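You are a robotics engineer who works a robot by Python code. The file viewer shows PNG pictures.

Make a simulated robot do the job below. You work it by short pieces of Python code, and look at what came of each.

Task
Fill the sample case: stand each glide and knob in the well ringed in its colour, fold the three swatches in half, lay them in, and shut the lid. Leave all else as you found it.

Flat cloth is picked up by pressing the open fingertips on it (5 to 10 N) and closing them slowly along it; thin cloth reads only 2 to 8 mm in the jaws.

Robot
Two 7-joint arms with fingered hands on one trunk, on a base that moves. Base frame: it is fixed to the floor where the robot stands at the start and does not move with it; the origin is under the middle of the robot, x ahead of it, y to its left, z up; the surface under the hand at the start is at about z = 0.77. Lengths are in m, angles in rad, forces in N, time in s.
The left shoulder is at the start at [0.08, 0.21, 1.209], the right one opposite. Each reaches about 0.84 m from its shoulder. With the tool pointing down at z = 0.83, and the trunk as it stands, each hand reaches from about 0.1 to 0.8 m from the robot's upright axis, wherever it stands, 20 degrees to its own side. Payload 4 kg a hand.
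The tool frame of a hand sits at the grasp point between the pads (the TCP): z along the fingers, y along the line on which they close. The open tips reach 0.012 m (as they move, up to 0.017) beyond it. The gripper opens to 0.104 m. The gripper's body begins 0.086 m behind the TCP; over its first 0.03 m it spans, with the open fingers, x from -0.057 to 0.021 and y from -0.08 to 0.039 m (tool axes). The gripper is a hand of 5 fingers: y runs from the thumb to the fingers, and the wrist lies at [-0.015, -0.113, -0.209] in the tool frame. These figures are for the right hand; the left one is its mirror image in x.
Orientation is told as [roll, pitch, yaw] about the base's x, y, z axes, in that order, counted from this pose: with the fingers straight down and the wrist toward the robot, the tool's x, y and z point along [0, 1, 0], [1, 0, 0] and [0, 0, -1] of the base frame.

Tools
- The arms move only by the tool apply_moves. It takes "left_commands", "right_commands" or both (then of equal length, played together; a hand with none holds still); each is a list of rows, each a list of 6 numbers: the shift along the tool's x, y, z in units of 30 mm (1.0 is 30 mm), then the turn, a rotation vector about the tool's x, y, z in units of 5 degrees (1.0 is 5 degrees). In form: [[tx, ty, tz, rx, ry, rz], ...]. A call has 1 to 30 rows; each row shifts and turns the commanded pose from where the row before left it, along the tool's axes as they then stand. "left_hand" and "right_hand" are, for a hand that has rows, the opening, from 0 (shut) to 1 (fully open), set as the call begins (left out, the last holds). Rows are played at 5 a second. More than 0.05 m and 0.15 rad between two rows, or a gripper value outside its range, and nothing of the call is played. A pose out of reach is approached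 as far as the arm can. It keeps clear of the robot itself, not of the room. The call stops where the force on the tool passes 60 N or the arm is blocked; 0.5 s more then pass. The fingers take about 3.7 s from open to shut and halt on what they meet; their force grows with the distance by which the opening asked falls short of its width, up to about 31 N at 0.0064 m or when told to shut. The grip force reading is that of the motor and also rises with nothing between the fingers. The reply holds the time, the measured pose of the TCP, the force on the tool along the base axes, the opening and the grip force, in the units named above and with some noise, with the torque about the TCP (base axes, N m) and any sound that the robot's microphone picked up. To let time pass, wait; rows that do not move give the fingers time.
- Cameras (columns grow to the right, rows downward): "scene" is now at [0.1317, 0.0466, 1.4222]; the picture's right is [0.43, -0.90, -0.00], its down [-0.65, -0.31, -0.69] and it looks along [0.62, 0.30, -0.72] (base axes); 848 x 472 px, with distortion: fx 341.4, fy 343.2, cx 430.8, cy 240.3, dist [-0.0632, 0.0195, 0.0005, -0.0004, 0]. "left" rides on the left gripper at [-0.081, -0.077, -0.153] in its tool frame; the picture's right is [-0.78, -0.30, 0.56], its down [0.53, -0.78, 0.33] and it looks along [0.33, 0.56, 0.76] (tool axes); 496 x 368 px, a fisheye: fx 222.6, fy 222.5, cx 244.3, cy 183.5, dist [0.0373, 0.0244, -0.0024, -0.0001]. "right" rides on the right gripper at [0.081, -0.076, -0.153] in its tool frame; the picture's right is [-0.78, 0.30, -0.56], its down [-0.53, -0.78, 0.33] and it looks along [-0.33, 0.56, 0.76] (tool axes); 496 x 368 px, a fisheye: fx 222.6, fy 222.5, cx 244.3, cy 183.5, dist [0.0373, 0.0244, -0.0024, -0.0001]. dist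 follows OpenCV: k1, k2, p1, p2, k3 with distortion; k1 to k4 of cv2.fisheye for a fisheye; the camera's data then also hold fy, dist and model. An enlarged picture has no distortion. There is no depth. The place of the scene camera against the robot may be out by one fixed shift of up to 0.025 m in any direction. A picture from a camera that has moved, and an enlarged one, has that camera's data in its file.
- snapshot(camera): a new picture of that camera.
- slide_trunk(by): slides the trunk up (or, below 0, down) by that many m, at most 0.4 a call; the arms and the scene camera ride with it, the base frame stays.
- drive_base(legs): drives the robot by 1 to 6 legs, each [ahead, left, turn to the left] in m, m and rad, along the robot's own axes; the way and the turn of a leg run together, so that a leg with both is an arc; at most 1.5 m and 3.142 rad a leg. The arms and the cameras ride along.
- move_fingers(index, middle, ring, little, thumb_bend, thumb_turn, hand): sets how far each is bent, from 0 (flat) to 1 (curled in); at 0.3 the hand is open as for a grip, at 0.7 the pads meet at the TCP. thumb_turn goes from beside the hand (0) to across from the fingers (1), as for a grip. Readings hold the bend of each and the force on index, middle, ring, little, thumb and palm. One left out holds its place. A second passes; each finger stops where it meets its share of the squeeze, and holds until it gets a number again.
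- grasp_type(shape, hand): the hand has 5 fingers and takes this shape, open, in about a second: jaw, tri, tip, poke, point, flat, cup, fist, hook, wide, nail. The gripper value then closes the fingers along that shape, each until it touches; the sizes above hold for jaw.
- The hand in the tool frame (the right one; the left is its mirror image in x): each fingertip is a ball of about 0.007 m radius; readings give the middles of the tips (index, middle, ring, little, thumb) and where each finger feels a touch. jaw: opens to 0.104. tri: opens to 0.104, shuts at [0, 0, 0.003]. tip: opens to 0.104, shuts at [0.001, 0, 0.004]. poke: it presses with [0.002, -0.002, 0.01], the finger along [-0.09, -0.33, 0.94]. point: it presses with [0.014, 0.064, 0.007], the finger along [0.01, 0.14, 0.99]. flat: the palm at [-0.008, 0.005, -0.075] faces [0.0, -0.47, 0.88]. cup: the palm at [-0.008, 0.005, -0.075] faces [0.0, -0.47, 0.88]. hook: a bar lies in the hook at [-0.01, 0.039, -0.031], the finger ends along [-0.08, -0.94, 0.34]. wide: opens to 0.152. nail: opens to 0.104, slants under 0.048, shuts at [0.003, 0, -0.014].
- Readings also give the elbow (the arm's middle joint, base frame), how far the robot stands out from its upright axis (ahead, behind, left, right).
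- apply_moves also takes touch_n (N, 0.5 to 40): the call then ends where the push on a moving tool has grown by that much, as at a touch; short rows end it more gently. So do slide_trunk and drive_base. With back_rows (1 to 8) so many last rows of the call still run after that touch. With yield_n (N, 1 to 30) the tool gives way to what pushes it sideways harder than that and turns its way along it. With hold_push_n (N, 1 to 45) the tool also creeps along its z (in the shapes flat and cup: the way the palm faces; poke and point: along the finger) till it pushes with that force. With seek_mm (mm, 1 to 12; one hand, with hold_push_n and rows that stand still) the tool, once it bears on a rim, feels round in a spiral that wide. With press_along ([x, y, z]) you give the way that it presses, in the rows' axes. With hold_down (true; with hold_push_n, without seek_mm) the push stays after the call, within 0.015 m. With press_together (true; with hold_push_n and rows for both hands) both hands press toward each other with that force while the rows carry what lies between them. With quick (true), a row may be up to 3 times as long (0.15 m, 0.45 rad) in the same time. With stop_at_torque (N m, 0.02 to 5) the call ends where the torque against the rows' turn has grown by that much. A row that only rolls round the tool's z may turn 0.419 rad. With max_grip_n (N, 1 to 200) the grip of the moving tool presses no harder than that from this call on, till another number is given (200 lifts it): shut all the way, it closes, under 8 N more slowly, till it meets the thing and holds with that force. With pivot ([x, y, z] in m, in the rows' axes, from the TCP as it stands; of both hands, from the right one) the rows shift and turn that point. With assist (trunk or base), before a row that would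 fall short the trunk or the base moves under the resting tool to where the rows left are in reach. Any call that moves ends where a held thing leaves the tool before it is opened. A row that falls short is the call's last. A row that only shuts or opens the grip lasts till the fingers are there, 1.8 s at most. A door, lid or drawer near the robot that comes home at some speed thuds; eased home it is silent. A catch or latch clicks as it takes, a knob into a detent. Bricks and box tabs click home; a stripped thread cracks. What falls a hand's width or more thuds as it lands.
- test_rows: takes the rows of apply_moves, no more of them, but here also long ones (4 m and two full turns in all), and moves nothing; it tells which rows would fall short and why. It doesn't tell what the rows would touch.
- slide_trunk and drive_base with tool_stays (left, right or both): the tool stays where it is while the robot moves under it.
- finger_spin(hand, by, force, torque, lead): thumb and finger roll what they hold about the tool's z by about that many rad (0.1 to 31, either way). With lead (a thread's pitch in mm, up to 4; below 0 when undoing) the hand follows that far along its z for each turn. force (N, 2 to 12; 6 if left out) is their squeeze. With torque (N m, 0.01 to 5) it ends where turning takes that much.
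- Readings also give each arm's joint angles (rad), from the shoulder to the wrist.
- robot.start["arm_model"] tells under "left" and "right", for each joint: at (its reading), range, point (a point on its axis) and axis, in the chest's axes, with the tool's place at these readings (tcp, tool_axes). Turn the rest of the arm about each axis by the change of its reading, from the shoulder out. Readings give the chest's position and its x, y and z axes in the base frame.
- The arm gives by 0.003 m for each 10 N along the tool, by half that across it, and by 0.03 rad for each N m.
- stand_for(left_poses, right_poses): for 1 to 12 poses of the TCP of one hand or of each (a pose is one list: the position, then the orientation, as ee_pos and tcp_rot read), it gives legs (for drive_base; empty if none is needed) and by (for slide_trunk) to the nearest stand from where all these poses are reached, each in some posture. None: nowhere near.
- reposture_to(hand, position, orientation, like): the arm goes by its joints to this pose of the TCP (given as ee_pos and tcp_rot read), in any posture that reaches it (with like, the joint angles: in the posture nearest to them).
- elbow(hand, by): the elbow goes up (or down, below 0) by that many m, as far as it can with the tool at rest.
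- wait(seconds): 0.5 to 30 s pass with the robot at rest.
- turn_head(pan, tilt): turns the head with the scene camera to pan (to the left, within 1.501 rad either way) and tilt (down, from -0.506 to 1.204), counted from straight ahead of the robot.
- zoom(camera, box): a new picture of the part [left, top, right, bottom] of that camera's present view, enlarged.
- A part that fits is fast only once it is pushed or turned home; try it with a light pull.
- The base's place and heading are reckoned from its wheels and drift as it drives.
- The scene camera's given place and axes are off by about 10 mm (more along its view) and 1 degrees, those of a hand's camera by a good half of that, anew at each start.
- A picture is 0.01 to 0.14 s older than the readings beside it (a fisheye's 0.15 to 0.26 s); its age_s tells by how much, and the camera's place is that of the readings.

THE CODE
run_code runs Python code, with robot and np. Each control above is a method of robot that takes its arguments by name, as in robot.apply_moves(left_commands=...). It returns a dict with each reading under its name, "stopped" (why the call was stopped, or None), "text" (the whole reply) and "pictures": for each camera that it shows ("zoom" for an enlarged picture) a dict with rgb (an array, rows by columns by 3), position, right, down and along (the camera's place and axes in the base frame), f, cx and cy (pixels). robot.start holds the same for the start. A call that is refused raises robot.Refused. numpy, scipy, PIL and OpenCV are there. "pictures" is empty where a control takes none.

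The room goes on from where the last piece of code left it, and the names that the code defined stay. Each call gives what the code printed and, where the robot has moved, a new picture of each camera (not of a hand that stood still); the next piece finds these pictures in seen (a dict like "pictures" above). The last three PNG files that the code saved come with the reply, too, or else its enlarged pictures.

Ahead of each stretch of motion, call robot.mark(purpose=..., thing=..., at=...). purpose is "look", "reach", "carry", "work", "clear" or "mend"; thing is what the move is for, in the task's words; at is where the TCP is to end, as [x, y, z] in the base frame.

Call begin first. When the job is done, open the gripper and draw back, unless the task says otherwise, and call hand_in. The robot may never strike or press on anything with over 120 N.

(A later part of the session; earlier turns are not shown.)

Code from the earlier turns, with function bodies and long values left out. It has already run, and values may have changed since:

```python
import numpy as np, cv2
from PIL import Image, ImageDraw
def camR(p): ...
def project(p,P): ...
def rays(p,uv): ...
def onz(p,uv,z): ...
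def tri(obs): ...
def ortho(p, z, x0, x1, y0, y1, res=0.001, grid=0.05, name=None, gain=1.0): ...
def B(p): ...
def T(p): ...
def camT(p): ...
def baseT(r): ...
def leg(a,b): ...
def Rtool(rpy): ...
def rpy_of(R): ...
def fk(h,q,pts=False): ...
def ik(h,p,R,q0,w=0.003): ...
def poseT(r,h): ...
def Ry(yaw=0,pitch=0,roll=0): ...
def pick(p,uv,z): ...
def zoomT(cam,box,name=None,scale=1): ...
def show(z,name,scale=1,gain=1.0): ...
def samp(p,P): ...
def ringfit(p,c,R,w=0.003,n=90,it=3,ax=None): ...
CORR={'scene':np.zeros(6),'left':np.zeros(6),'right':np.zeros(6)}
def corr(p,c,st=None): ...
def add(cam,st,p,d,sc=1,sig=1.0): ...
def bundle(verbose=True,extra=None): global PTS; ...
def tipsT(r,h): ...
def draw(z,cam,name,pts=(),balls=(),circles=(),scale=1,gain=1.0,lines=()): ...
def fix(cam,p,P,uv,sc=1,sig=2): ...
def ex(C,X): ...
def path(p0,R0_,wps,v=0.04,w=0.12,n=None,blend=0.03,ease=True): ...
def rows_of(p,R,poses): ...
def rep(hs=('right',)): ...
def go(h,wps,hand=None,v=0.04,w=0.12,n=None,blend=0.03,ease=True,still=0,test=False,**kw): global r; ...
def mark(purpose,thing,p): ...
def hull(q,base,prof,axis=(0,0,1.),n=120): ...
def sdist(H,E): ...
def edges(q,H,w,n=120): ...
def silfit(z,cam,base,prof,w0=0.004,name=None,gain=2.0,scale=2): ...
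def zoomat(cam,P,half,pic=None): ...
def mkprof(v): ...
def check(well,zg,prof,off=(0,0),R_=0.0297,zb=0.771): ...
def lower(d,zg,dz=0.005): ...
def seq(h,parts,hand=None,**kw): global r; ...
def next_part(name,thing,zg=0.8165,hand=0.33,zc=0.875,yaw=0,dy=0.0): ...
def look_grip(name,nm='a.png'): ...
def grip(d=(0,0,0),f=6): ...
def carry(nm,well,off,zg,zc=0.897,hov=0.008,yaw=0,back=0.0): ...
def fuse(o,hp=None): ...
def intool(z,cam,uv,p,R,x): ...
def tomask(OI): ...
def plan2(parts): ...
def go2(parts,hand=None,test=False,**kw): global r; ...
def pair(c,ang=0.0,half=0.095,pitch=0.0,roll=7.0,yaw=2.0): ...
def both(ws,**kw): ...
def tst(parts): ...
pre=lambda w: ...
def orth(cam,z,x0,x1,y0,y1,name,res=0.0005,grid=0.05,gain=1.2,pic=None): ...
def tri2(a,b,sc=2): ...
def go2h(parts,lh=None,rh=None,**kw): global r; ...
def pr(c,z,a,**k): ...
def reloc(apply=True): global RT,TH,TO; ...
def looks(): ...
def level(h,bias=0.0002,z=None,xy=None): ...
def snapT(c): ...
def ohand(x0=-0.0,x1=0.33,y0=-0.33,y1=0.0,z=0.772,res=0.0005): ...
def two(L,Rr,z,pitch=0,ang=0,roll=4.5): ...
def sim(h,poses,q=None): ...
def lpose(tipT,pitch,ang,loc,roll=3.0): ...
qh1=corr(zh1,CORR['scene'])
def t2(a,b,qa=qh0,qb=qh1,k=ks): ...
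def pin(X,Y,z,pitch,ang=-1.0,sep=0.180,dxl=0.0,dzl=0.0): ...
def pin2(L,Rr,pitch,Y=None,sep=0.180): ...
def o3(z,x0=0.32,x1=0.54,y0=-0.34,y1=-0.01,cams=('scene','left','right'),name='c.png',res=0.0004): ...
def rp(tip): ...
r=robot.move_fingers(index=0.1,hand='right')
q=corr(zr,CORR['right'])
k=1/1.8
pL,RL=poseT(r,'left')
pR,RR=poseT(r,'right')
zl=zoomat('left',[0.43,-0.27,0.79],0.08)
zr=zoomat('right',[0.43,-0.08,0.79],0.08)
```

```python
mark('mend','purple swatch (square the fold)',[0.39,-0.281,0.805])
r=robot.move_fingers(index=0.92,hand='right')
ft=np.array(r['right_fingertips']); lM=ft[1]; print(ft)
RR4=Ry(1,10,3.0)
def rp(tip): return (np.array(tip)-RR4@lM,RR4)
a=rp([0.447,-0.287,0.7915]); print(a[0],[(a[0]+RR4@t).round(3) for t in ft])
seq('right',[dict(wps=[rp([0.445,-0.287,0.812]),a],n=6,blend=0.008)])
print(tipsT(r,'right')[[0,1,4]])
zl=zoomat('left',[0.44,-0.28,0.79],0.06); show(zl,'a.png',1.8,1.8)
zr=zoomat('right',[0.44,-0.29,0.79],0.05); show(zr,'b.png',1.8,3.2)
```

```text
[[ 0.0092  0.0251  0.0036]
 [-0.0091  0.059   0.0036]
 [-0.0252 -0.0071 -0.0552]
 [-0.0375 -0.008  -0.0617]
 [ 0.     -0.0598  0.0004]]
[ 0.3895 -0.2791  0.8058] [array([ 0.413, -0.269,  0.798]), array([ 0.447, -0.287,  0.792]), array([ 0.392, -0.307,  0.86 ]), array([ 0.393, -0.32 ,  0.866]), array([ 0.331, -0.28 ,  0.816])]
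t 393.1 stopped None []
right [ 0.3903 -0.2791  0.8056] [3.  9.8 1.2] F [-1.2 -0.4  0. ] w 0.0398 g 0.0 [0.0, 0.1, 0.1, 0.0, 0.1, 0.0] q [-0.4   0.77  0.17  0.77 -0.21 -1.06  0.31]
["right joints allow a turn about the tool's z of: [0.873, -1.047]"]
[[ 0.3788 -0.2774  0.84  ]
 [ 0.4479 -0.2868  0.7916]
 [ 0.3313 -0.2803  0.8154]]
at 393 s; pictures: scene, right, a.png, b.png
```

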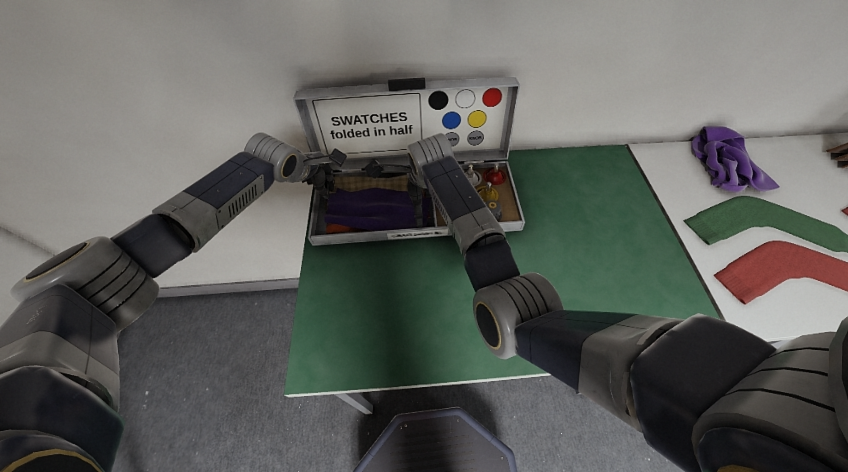

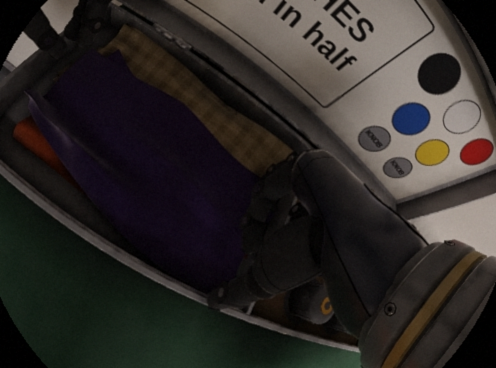

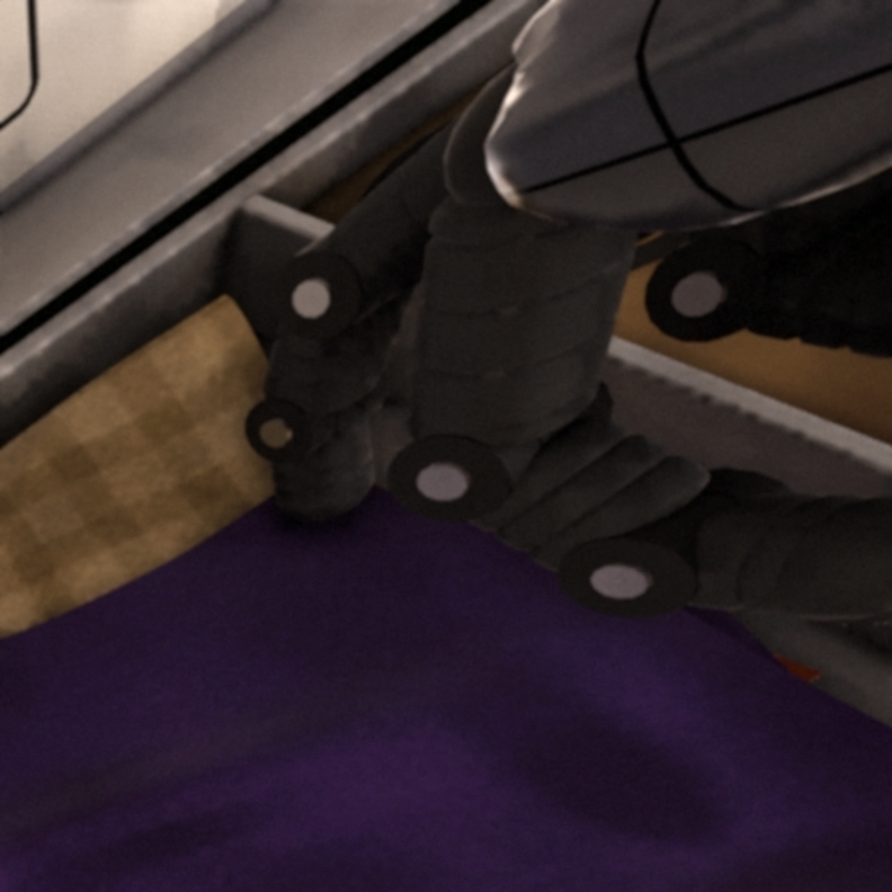

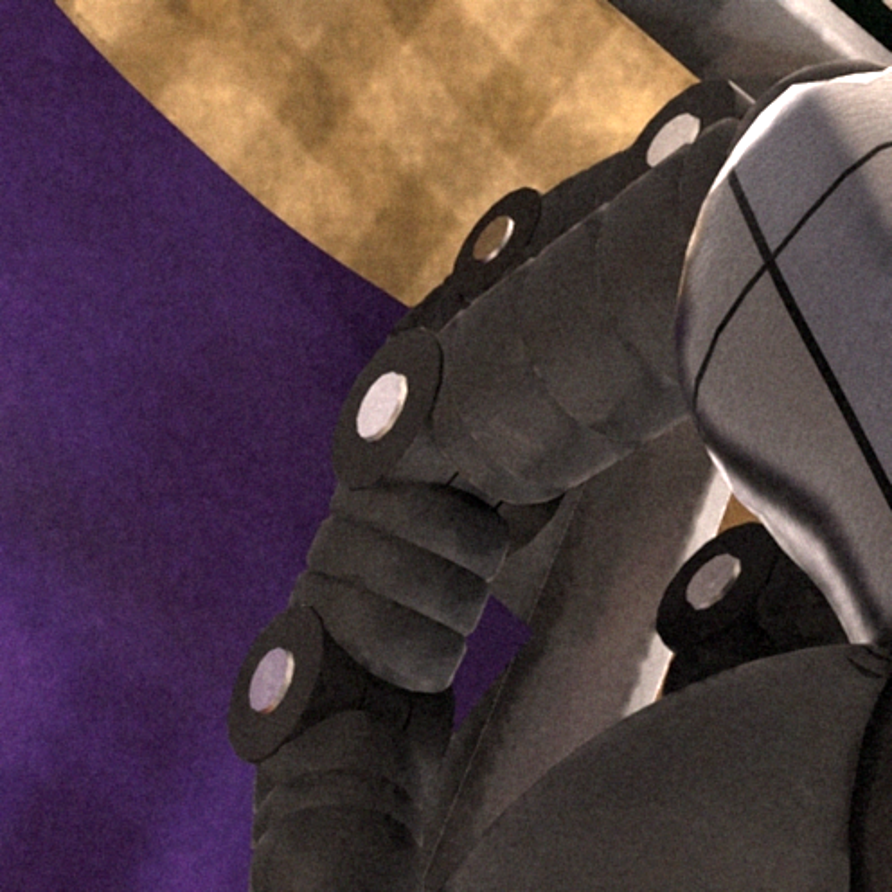

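```python
pR,RR=poseT(r,'right')
mark('work','purple swatch (square the fold)',pR+[-0.008,-0.019,-0.005])
seq('right',[dict(wps=[(pR+[0,0,-0.002],RR)],n=1,ease=False),dict(wps=[(pR+[-0.008,-0.0195,-0.0055],RR)],n=7,ease=False)])
print(tipsT(r,'right')[[1,4]])
o3(0.785)
zl=zoomat('left',[0.44,-0.28,0.79],0.06); show(zl,'a.png',1.8,1.8)
zr=zoomat('right',[0.43,-0.08,0.79],0.08); show(zr,'b.png',1.8,3.2)
```

```text
t 395.3 stopped None []
right [ 0.3819 -0.2984  0.8013] [3.  9.9 1.1] F [-0.3 -0.4  1.2] w 0.0484 g 0.9 [0.0, 0.0, 0.1, 0.0, 2.2, 0.0] q [-0.37  0.71  0.18  0.85 -0.19 -1.08  0.27]
["right joints allow a turn about the tool's z of: [0.873, -1.047]"]
[[ 0.4402 -0.3046  0.7866]
 [ 0.3224 -0.2984  0.8105]]
at 395 s; pictures: scene, right, c.png, a.png, b.png
```

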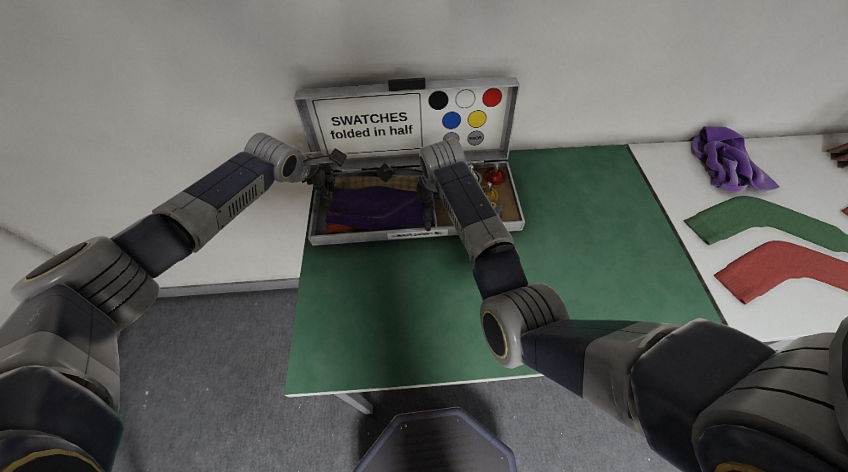

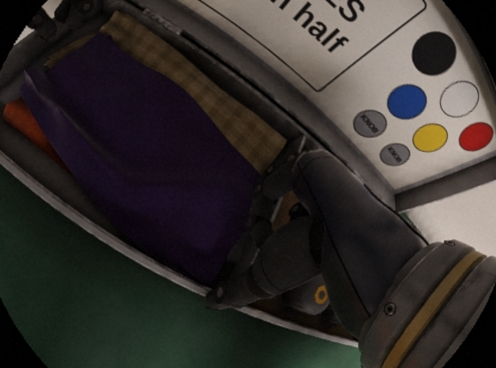

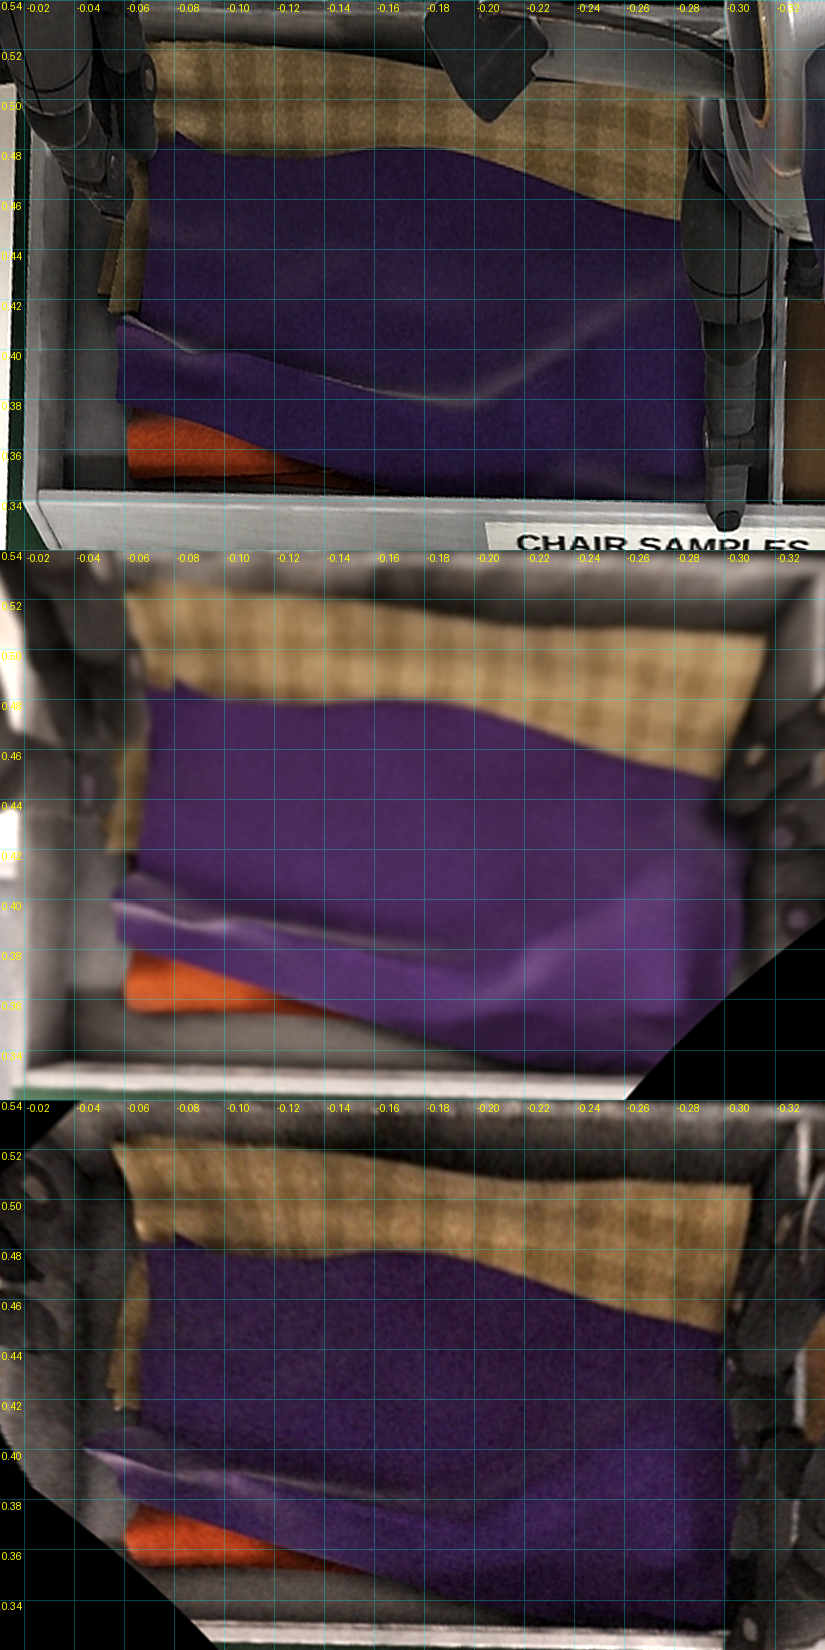

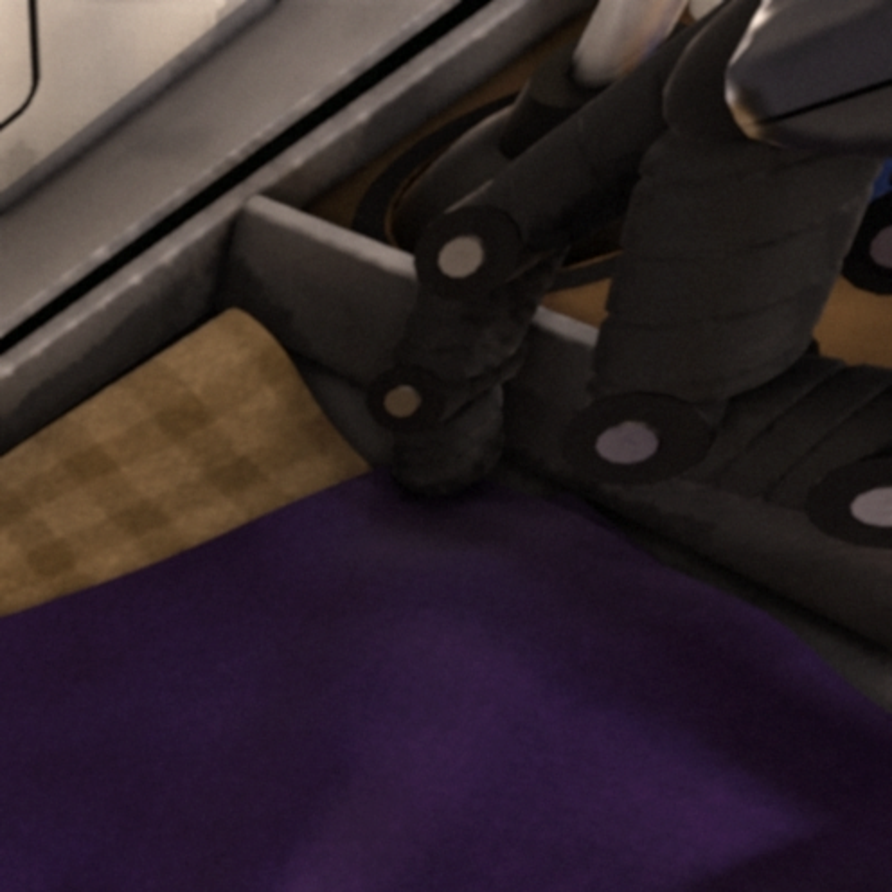

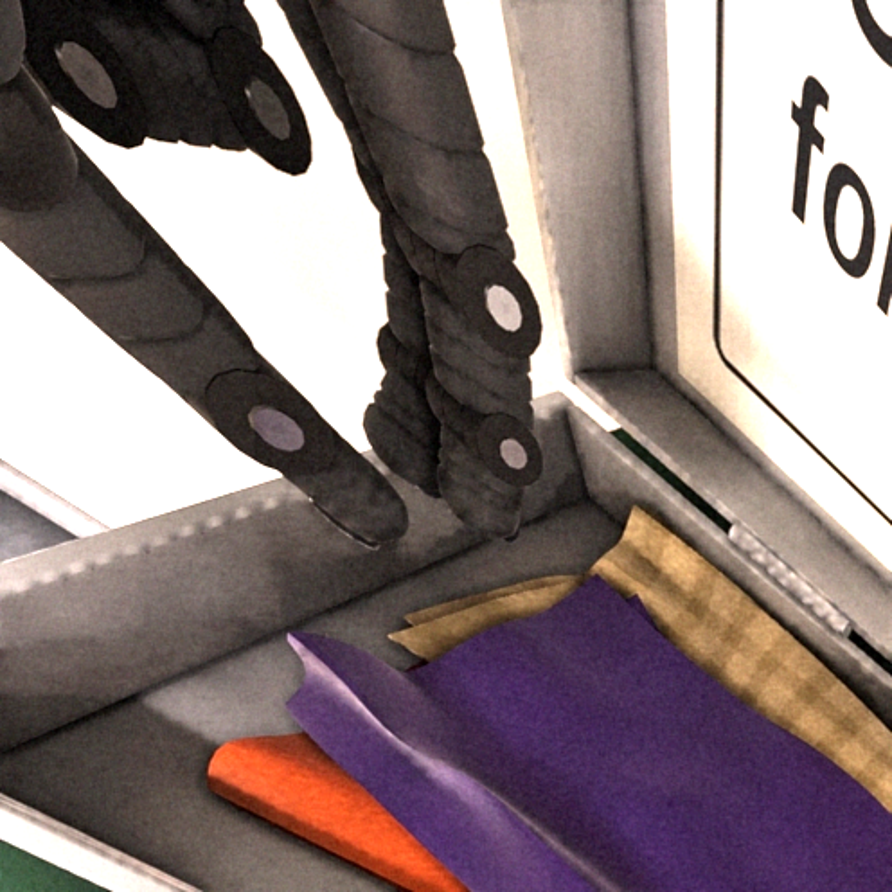

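```python
pL,RL=poseT(r,'left'); pR,RR=poseT(r,'right')
mark('clear','purple swatch',pR+[0,0.005,0.05])
go2h([dict(right=[(pR+[0,0,0.02],RR),(pR+[0.0,0.008,0.055],Ry(1,2,3))],left=[(pL+[-0.03,0.012,0.045],Ry(-5,-2,-3))],n=5,blend=0.01)])
o3(0.785)
zt1=zoomat('right',[0.555,-0.28,1.012],0.06); show(zt1,'a.png',1.8,2.0); qt1=corr(zt1,CORR['right'])
zl=zoomat('left',[0.43,-0.27,0.79],0.08); show(zl,'b.png',1.8,1.8)
```

```text
t 396.7 stopped None []
left [ 0.4053 -0.0561  0.8797] [-3.5 -2.  -5.2] F [ 1.2 -0.5 -0.2] w 0.0063 g 0.0 [0.1, 0.0, 0.0, 0.0, 0.1, 0.1] q [ 0.7   1.11 -1.54  1.18  0.83 -0.79  0.56]
right [ 0.3817 -0.2901  0.8555] [2.9 1.7 1.1] F [-1.2 -1.4 -1.3] w 0.0484 g 0.0 [0.0, 0.1, 0.0, 0.0, 0.1, 0.1] q [-0.42  0.63  0.16  1.11 -0.22 -1.12  0.3 ]
["left joints allow a turn about the tool's z of: [1.396, -1.745]", "right joints allow a turn about the tool's z of: [1.222, -1.571]"]
at 397 s; pictures: scene, right, left, c.png, a.png, b.png
```

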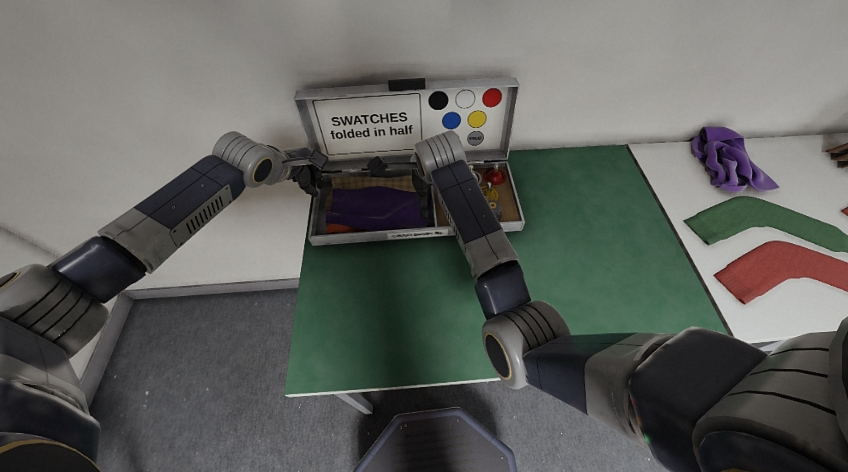

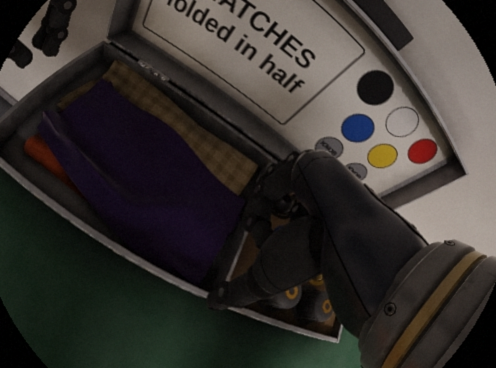

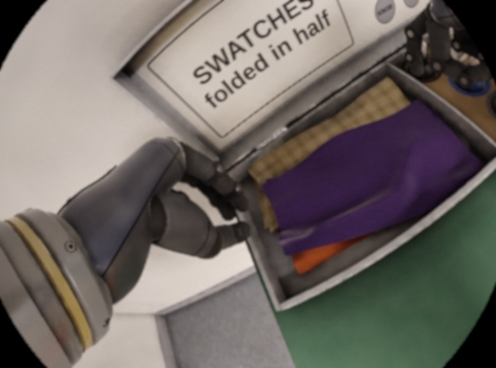

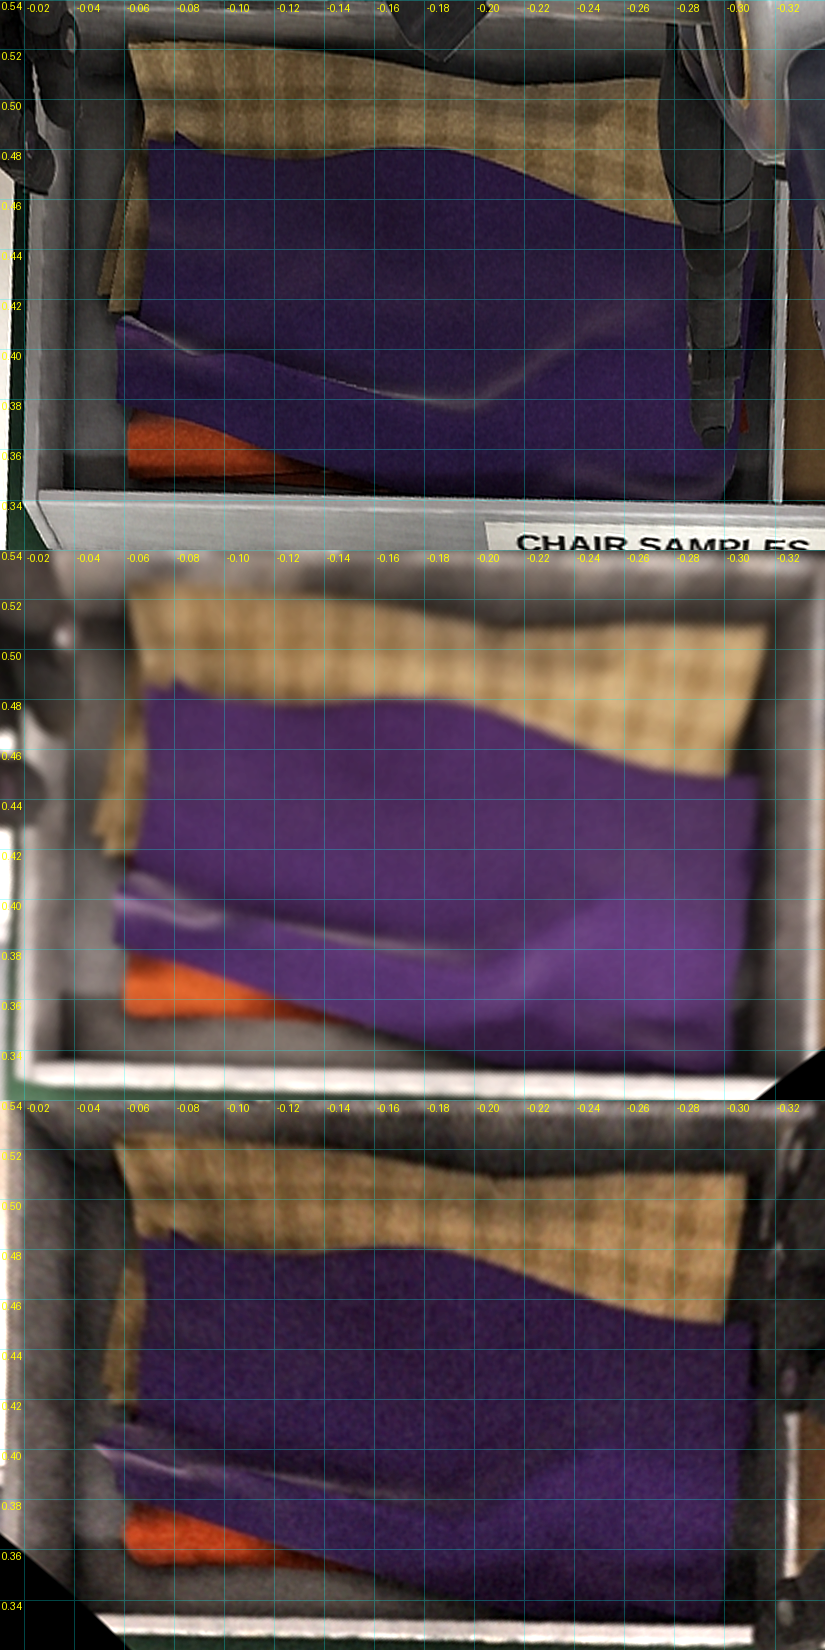

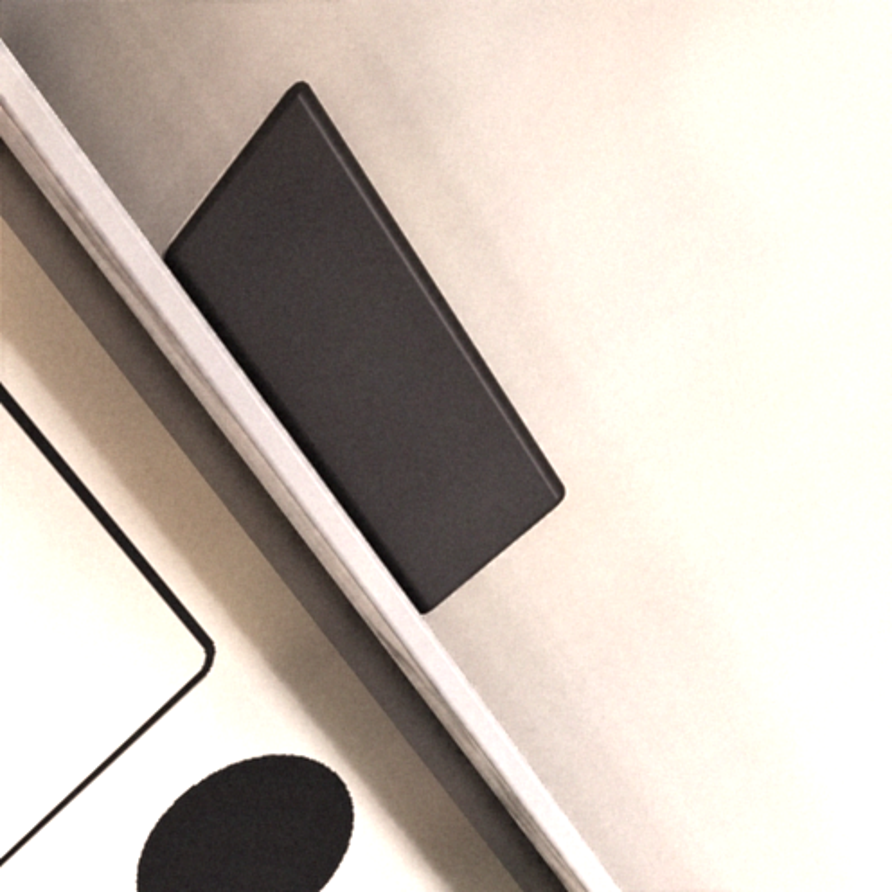

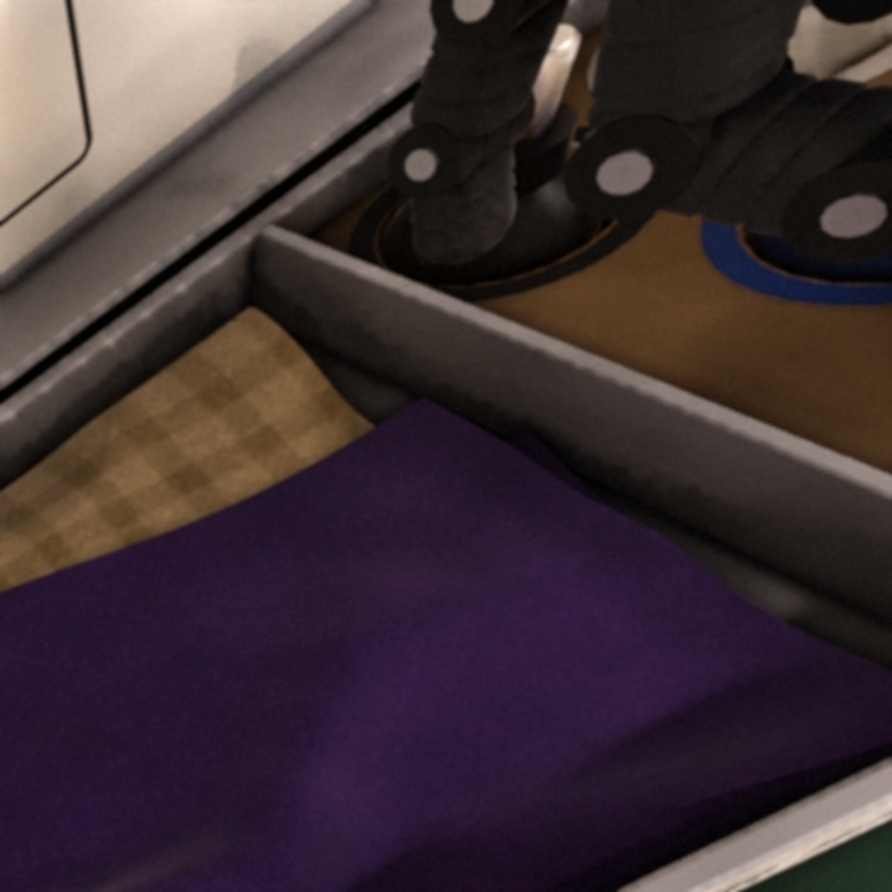

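```python
import inspect
pts1={'tl':((301,84),(403,250)),'tr':((564,493),(786,226)),'bl':((166,256),(415,347)),'br':((424,613),(789,324))}
for k,(a,b) in pts1.items():
    print(k, tri([(qt1,(a[0]/1.8,a[1]/1.8)),(qh1,(b[0]/1.3,b[1]/1.3))]))
print(poseT(r,'left')); print(poseT(r,'right')); print(tipsT(r,'right'))
```

```text
tl (array([ 0.5594, -0.2394,  1.0234]), [0.0009669030476906246, 0.0009669030476906162])
tr (array([ 0.56  , -0.318 ,  1.0234]), [0.001834443130871025, 0.0018344431308710803])
bl (array([ 0.5567, -0.2392,  1.0033]), [0.0012059786138130504, 0.001205978613812997])
br (array([ 0.5571, -0.3181,  1.0031]), [0.0015344356771650025, 0.001534435677164966])
(array([ 0.4053, -0.0561,  0.8797]), array([[ 0.0929,  0.9952,  0.0292],
       [ 0.9938, -0.0909, -0.0639],
       [-0.0609,  0.035 , -0.9975]]))
(array([ 0.3817, -0.2901,  0.8555]), array([[-0.0174,  0.9994, -0.0309],
       [ 0.9985,  0.0189,  0.0504],
       [ 0.051 , -0.03  , -0.9983]]))
[[ 0.3673 -0.2882  0.8988]
 [ 0.4406 -0.2972  0.8488]
 [ 0.3767 -0.3181  0.9095]
 [ 0.3762 -0.3308  0.9154]
 [ 0.3217 -0.2912  0.8561]]
at 397 s; pictures: none, as the robot has not moved
```

```python
q=snapT('scene'); show(q,'a.png',1.6)
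print(q['position'],q['along'])
print(r['text'])
```

```text
[-0.1204 -0.268   1.4463] [ 0.5376 -0.0458 -0.8419]
clock: 396.7
left_ee_pos: [0.5188, 0.1225, 0.8797]
left_tcp_rot: [-0.061, -0.035, 1.012]
left_wrist_force: [1.0, 0.8, -0.2]
left_ft_torque: [-0.16, 0.41, -0.08]
left_width: 0.0063
left_grip_force: 0.0
left_shape: tri
left_bend: [0.67, 0.67, 0.95, 0.96, 0.68, 1.0]
left_finger forces: [0.1, 0.0, 0.0, 0.0, 0.1, 0.1]
left_fingertips: [[-0.0089, 0.0109, 0.0038], [0.0077, 0.0097, 0.0038], [0.0245, -0.0071, -0.0545], [0.0365, -0.007, -0.0622], [0.0, -0.0108, 0.0027]]
left_joint angles: [0.698, 1.107, -1.539, 1.182, 0.833, -0.789, 0.565]
left_elbow: [0.175, -0.123, 1.12]
right_ee_pos: [0.717, -0.0041, 0.8555]
right_tcp_rot: [0.051, 0.03, 1.122]
right_wrist_force: [0.7, -1.7, -1.3]
right_ft_torque: [0.48, 0.44, 0.03]
right_width: 0.0484
right_grip_force: 0.0
right_shape: fingers
right_bend: [0.92, 0.3, 0.95, 0.96, 0.34, 0.98]
right_finger forces: [0.0, 0.1, 0.0, 0.0, 0.1, 0.1]
right_fingertips: [[0.0043, -0.0156, -0.0427], [-0.0085, 0.0589, 0.0045], [-0.0252, -0.0071, -0.0552], [-0.0375, -0.008, -0.0617], [-0.0001, -0.06, 0.0012]]
right_joint angles: [-0.421, 0.63, 0.159, 1.107, -0.222, -1.122, 0.305]
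right_elbow: [0.639, -0.403, 1.001]
left joints allow a turn about the tool's z of: [1.396, -1.745]
right joints allow a turn about the tool's z of: [1.222, -1.571]
trunk travel left (down, up): [-0.63, 0.21]
robot x, y, heading: [0.4113, -0.544, 1.114]
stands out: [0.7, 0.27, 0.47, 0.29]
chest position: [0.4128, -0.5393, 1.255]
chest axes: [[0.4409, 0.8975, -0.0031], [-0.8975, 0.4409, -0.0009], [0.0006, 0.0032, 1.0]]
head pan, tilt: [-0.099, 0.998]
at 397 s; pictures: a.png
```

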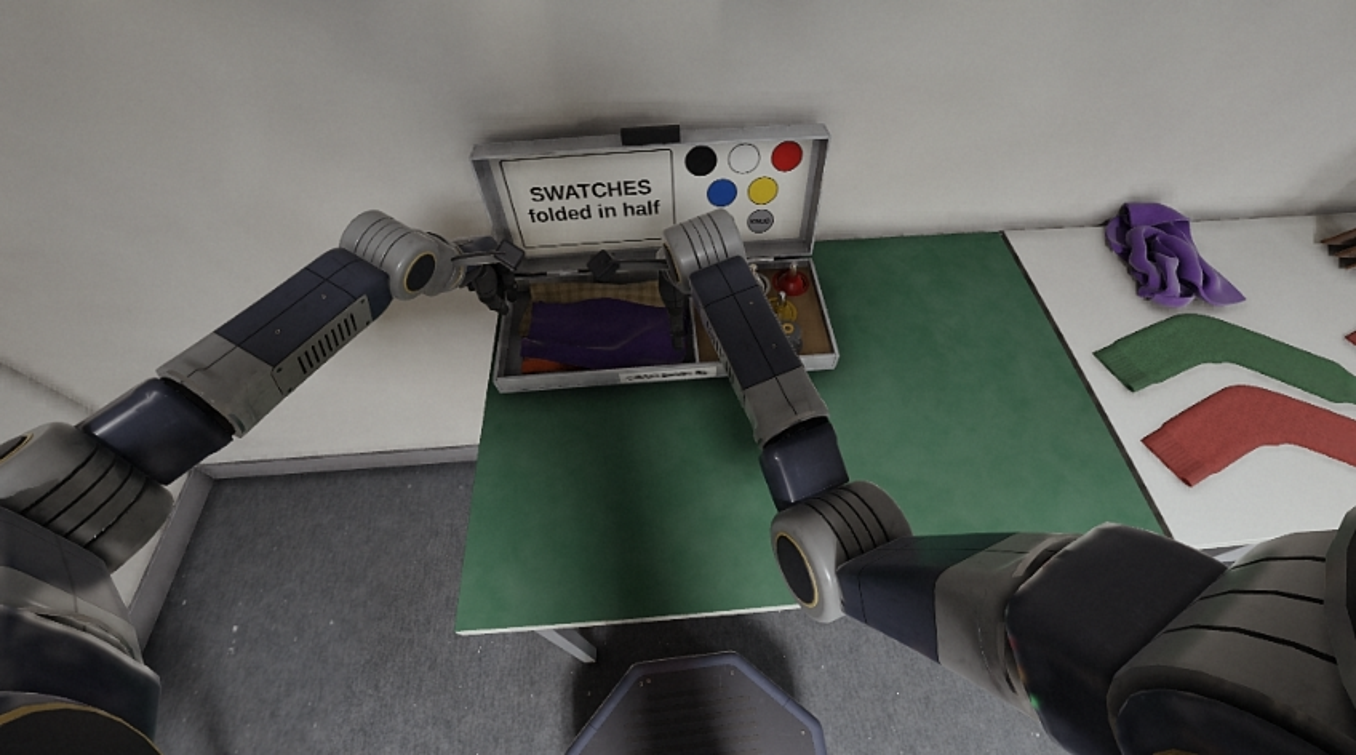

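```python
HX,HZ=0.526,0.803
def lidpt(th,u,w,Y=-0.279):
    t=np.radians(th); return np.array([HX-u*np.cos(t)+w*np.sin(t),Y,HZ+u*np.sin(t)+w*np.cos(t)])
Rg=Ry(0,-30)
print(Rg.round(3))
partsA=[dict(left=[([0.36,-0.045,0.905],None),([0.21,0.0,0.93],Ry(-20,-15))],
             right=[([0.40,-0.286,0.93],None),([0.475,-0.279,1.035],Ry(0,-27)),([0.530,-0.279,1.040],Rg)],n=14,blend=0.05)]
tst(partsA)
a=plan2(partsA); print(np.round(a['right_commands'],2)); print(np.round(a['left_commands'],2))
```

```text
[[ 0.     0.866  0.5  ]
 [ 1.     0.     0.   ]
 [ 0.     0.5   -0.866]]
['every row is in reach']
[[ 0.02  0.04 -0.19 -0.    0.    0.  ]
 [ 0.05  0.11 -0.51  0.    0.    0.  ]
 [ 0.08  0.2  -0.82  0.    0.    0.  ]
 [ 0.08  0.29 -0.83 -0.01 -0.    0.  ]
 [ 0.08  0.34 -0.74 -1.01 -0.11  0.01]
 [ 0.06  0.46 -0.61 -1.01 -0.11  0.01]
 [ 0.05  0.52 -0.54 -1.01 -0.11  0.01]
 [ 0.05  0.57 -0.49 -1.01 -0.11  0.01]
 [ 0.04  0.67 -0.33 -1.01 -0.11  0.01]
 [ 0.02  0.7  -0.09 -0.78 -0.08  0.01]
 [ 0.01  0.57  0.02 -0.23  0.    0.  ]
 [ 0.    0.46  0.2  -0.16  0.    0.  ]
 [ 0.    0.27  0.12 -0.1   0.    0.  ]
 [ 0.    0.12  0.06 -0.04  0.    0.  ]]
[[ 0.01 -0.12 -0.07 -0.    0.   -0.  ]
 [ 0.04 -0.32 -0.19  0.    0.    0.  ]
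 [ 0.07 -0.53 -0.3   0.    0.    0.  ]
 [ 0.1  -0.63 -0.23 -0.02  0.    0.02]
 [ 0.1  -0.63 -0.23 -0.33  0.03  0.39]
 [ 0.09 -0.65 -0.2  -0.33  0.03  0.39]
 [ 0.08 -0.66 -0.18 -0.33  0.03  0.39]
 [ 0.06 -0.66 -0.2  -0.33  0.03  0.39]
 [ 0.04 -0.66 -0.22 -0.33  0.03  0.39]
 [ 0.01 -0.6  -0.22 -0.3   0.03  0.36]
 [-0.   -0.46 -0.18 -0.23  0.02  0.28]
 [-0.01 -0.33 -0.13 -0.17  0.02  0.2 ]
 [-0.01 -0.19 -0.08 -0.1   0.01  0.12]
 [-0.01 -0.09 -0.04 -0.04  0.    0.05]]
at 397 s; pictures: scene
```

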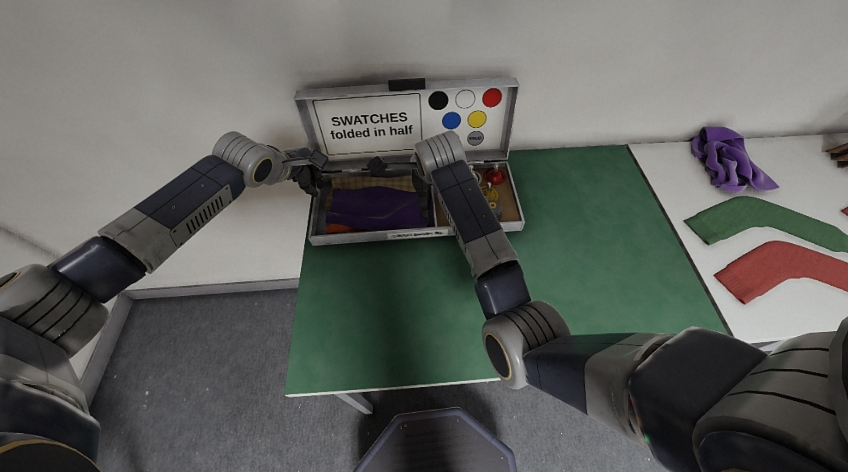

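```python
mark('reach','lid',[0.530,-0.279,1.040])
go2h(partsA,lh=1.0,rh=0.32)
print(r['stopped']); print(tipsT(r,'right')); print(r['right_shape'],r['right_elbow'],r['right_joint angles'])
qs=snapT('scene'); qr=snapT('right'); ql=snapT('left')
show(qs,'a.png',1.6); show(qr,'b.png',2); show(ql,'c.png',2)
```

```text
t 400.7 stopped None []
left [ 0.2102 -0.0005  0.9303] [ -0.  -14.8 -19.7] F [ 0.5 -0.1  0.4] w 0.1022 g 0.1 [0.1, 0.0, 0.0, 0.1, 0.0, 0.1] q [ 1.62  1.15 -1.97  2.    0.77 -0.54  0.31]
right [ 0.5294 -0.281   1.0395] [  0.  -29.7   0.1] F [-0.4  0.4 -0.2] w 0.0327 g 0.2 [0.0, 0.1, 0.1, 0.0, 0.0, 0.0] q [-0.36  0.93  0.06  0.94 -0.48 -0.77  0.45]
["left joints allow a turn about the tool's z of: [0.175, -1.745]", "right joints allow a turn about the tool's z of: [1.047, -1.571]"]
None
[[ 0.5523 -0.2725  1.0481]
 [ 0.5513 -0.289   1.0473]
 [ 0.496  -0.3062  1.0839]
 [ 0.492  -0.317   1.0888]
 [ 0.5089 -0.2815  1.0246]]
tri [0.656, -0.337, 1.059] [-0.363, 0.93, 0.063, 0.941, -0.482, -0.768, 0.449]
at 401 s; pictures: scene, right, left, a.png, b.png, c.png
```

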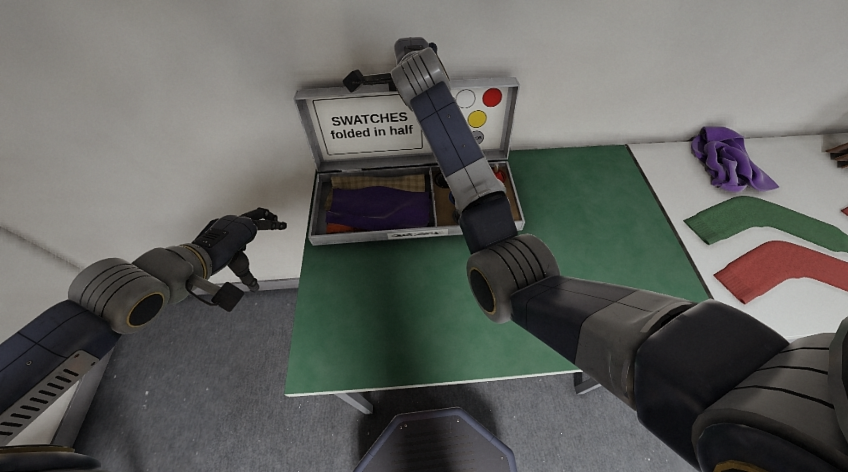

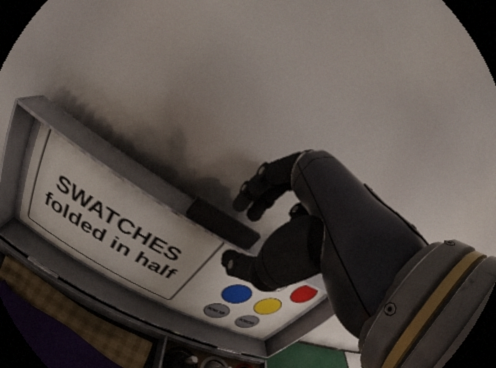

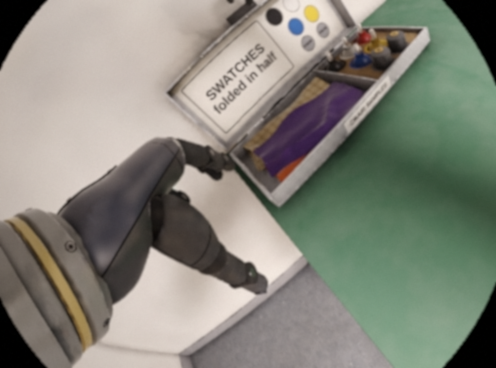

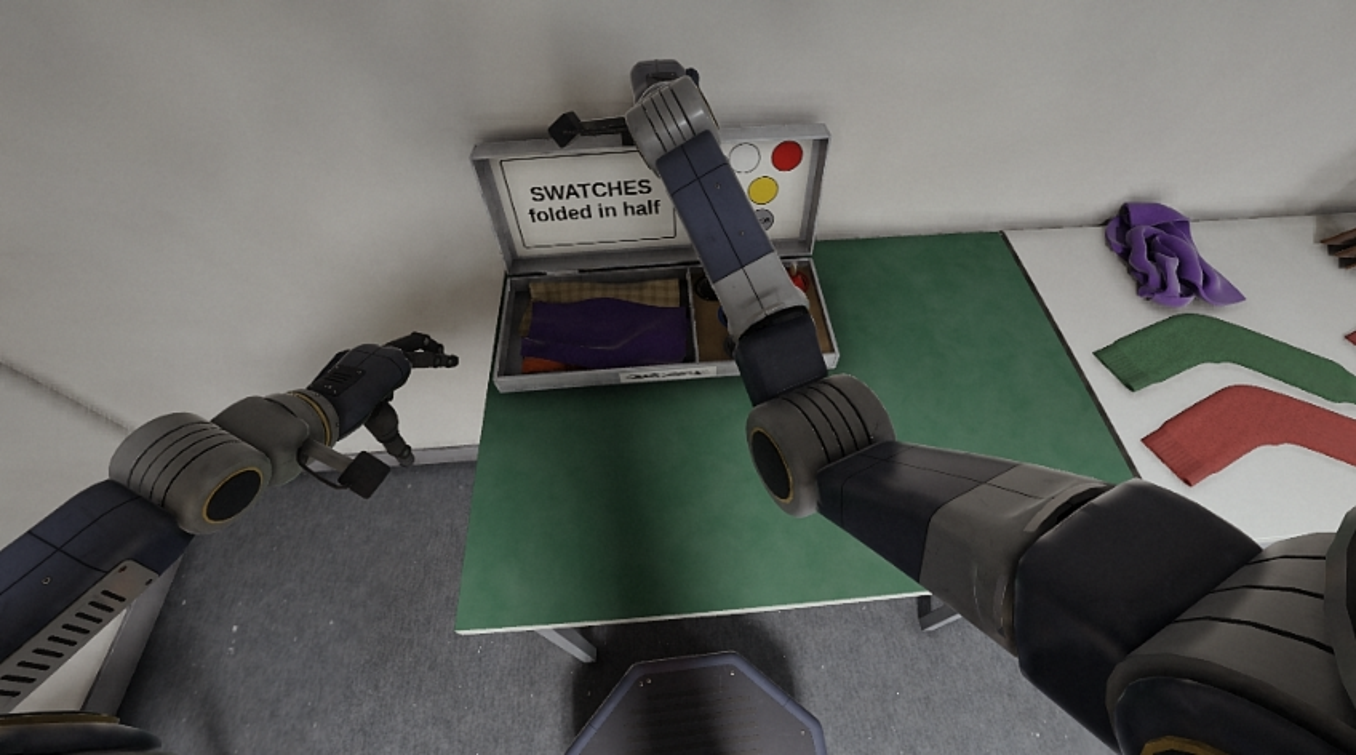

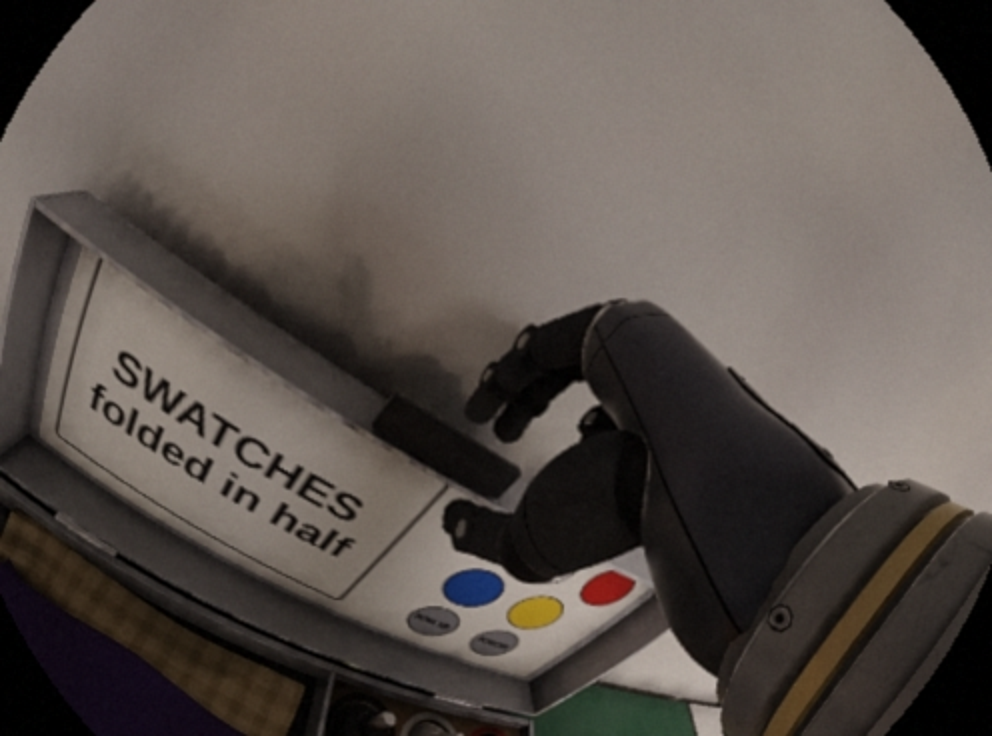

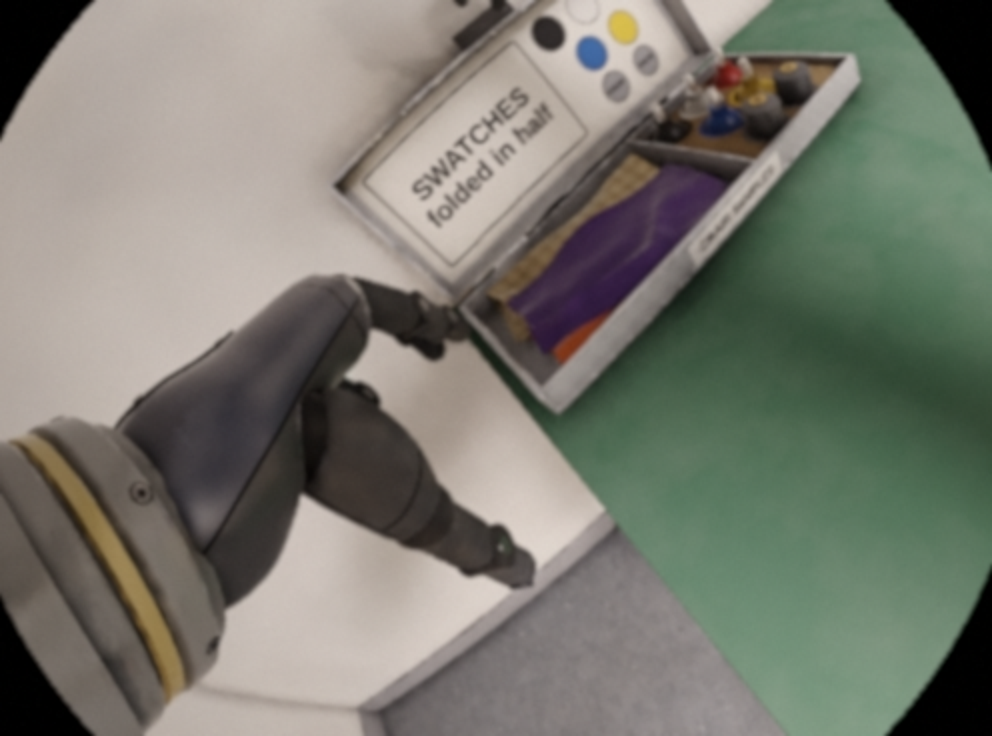

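```python
def zz(cam,P,half):
    z=zoomat(cam,P,half); return z
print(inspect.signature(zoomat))
qt2=zoomat('right',[0.56,-0.279,1.015],55)
print({k:(v if k!='rgb' else v.shape) for k,v in qt2.items()})
from PIL import ImageDraw
def ov(q,P,name,scale=1.8,gain=1.8):
    I=Image.fromarray(np.clip(q['rgb'].astype(float)*gain,0,255).astype(np.uint8)); I=I.resize((int(I.size[0]*scale),int(I.size[1]*scale)),Image.BICUBIC)
    d=ImageDraw.Draw(I)
    for p in P:
        u=np.ravel(project(q,np.array(p)))*scale; d.ellipse([u[0]-3,u[1]-3,u[0]+3,u[1]+3],outline=(255,0,0))
    I.save(name)
P=[[0.5594,-0.2394,1.0234],[0.56,-0.318,1.0234],[0.5567,-0.2392,1.0033],[0.5571,-0.3181,1.0031]]+list(tipsT(r,'right')[[0,1,4]])
ov(qt2,P,'a.png')
zl=zoomat('left',[0.43,-0.43,0.80],45); show(zl,'b.png',2,1.3)
zs=zoomat('scene',[0.43,-0.19,0.79],70); show(zs,'c.png',1.5,1.6)
```

```text
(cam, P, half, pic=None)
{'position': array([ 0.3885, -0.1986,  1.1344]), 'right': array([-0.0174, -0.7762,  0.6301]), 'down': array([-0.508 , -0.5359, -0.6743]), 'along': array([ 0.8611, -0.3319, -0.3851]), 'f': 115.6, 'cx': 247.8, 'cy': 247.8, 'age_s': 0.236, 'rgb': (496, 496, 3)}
at 401 s; pictures: a.png, b.png, c.png
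```

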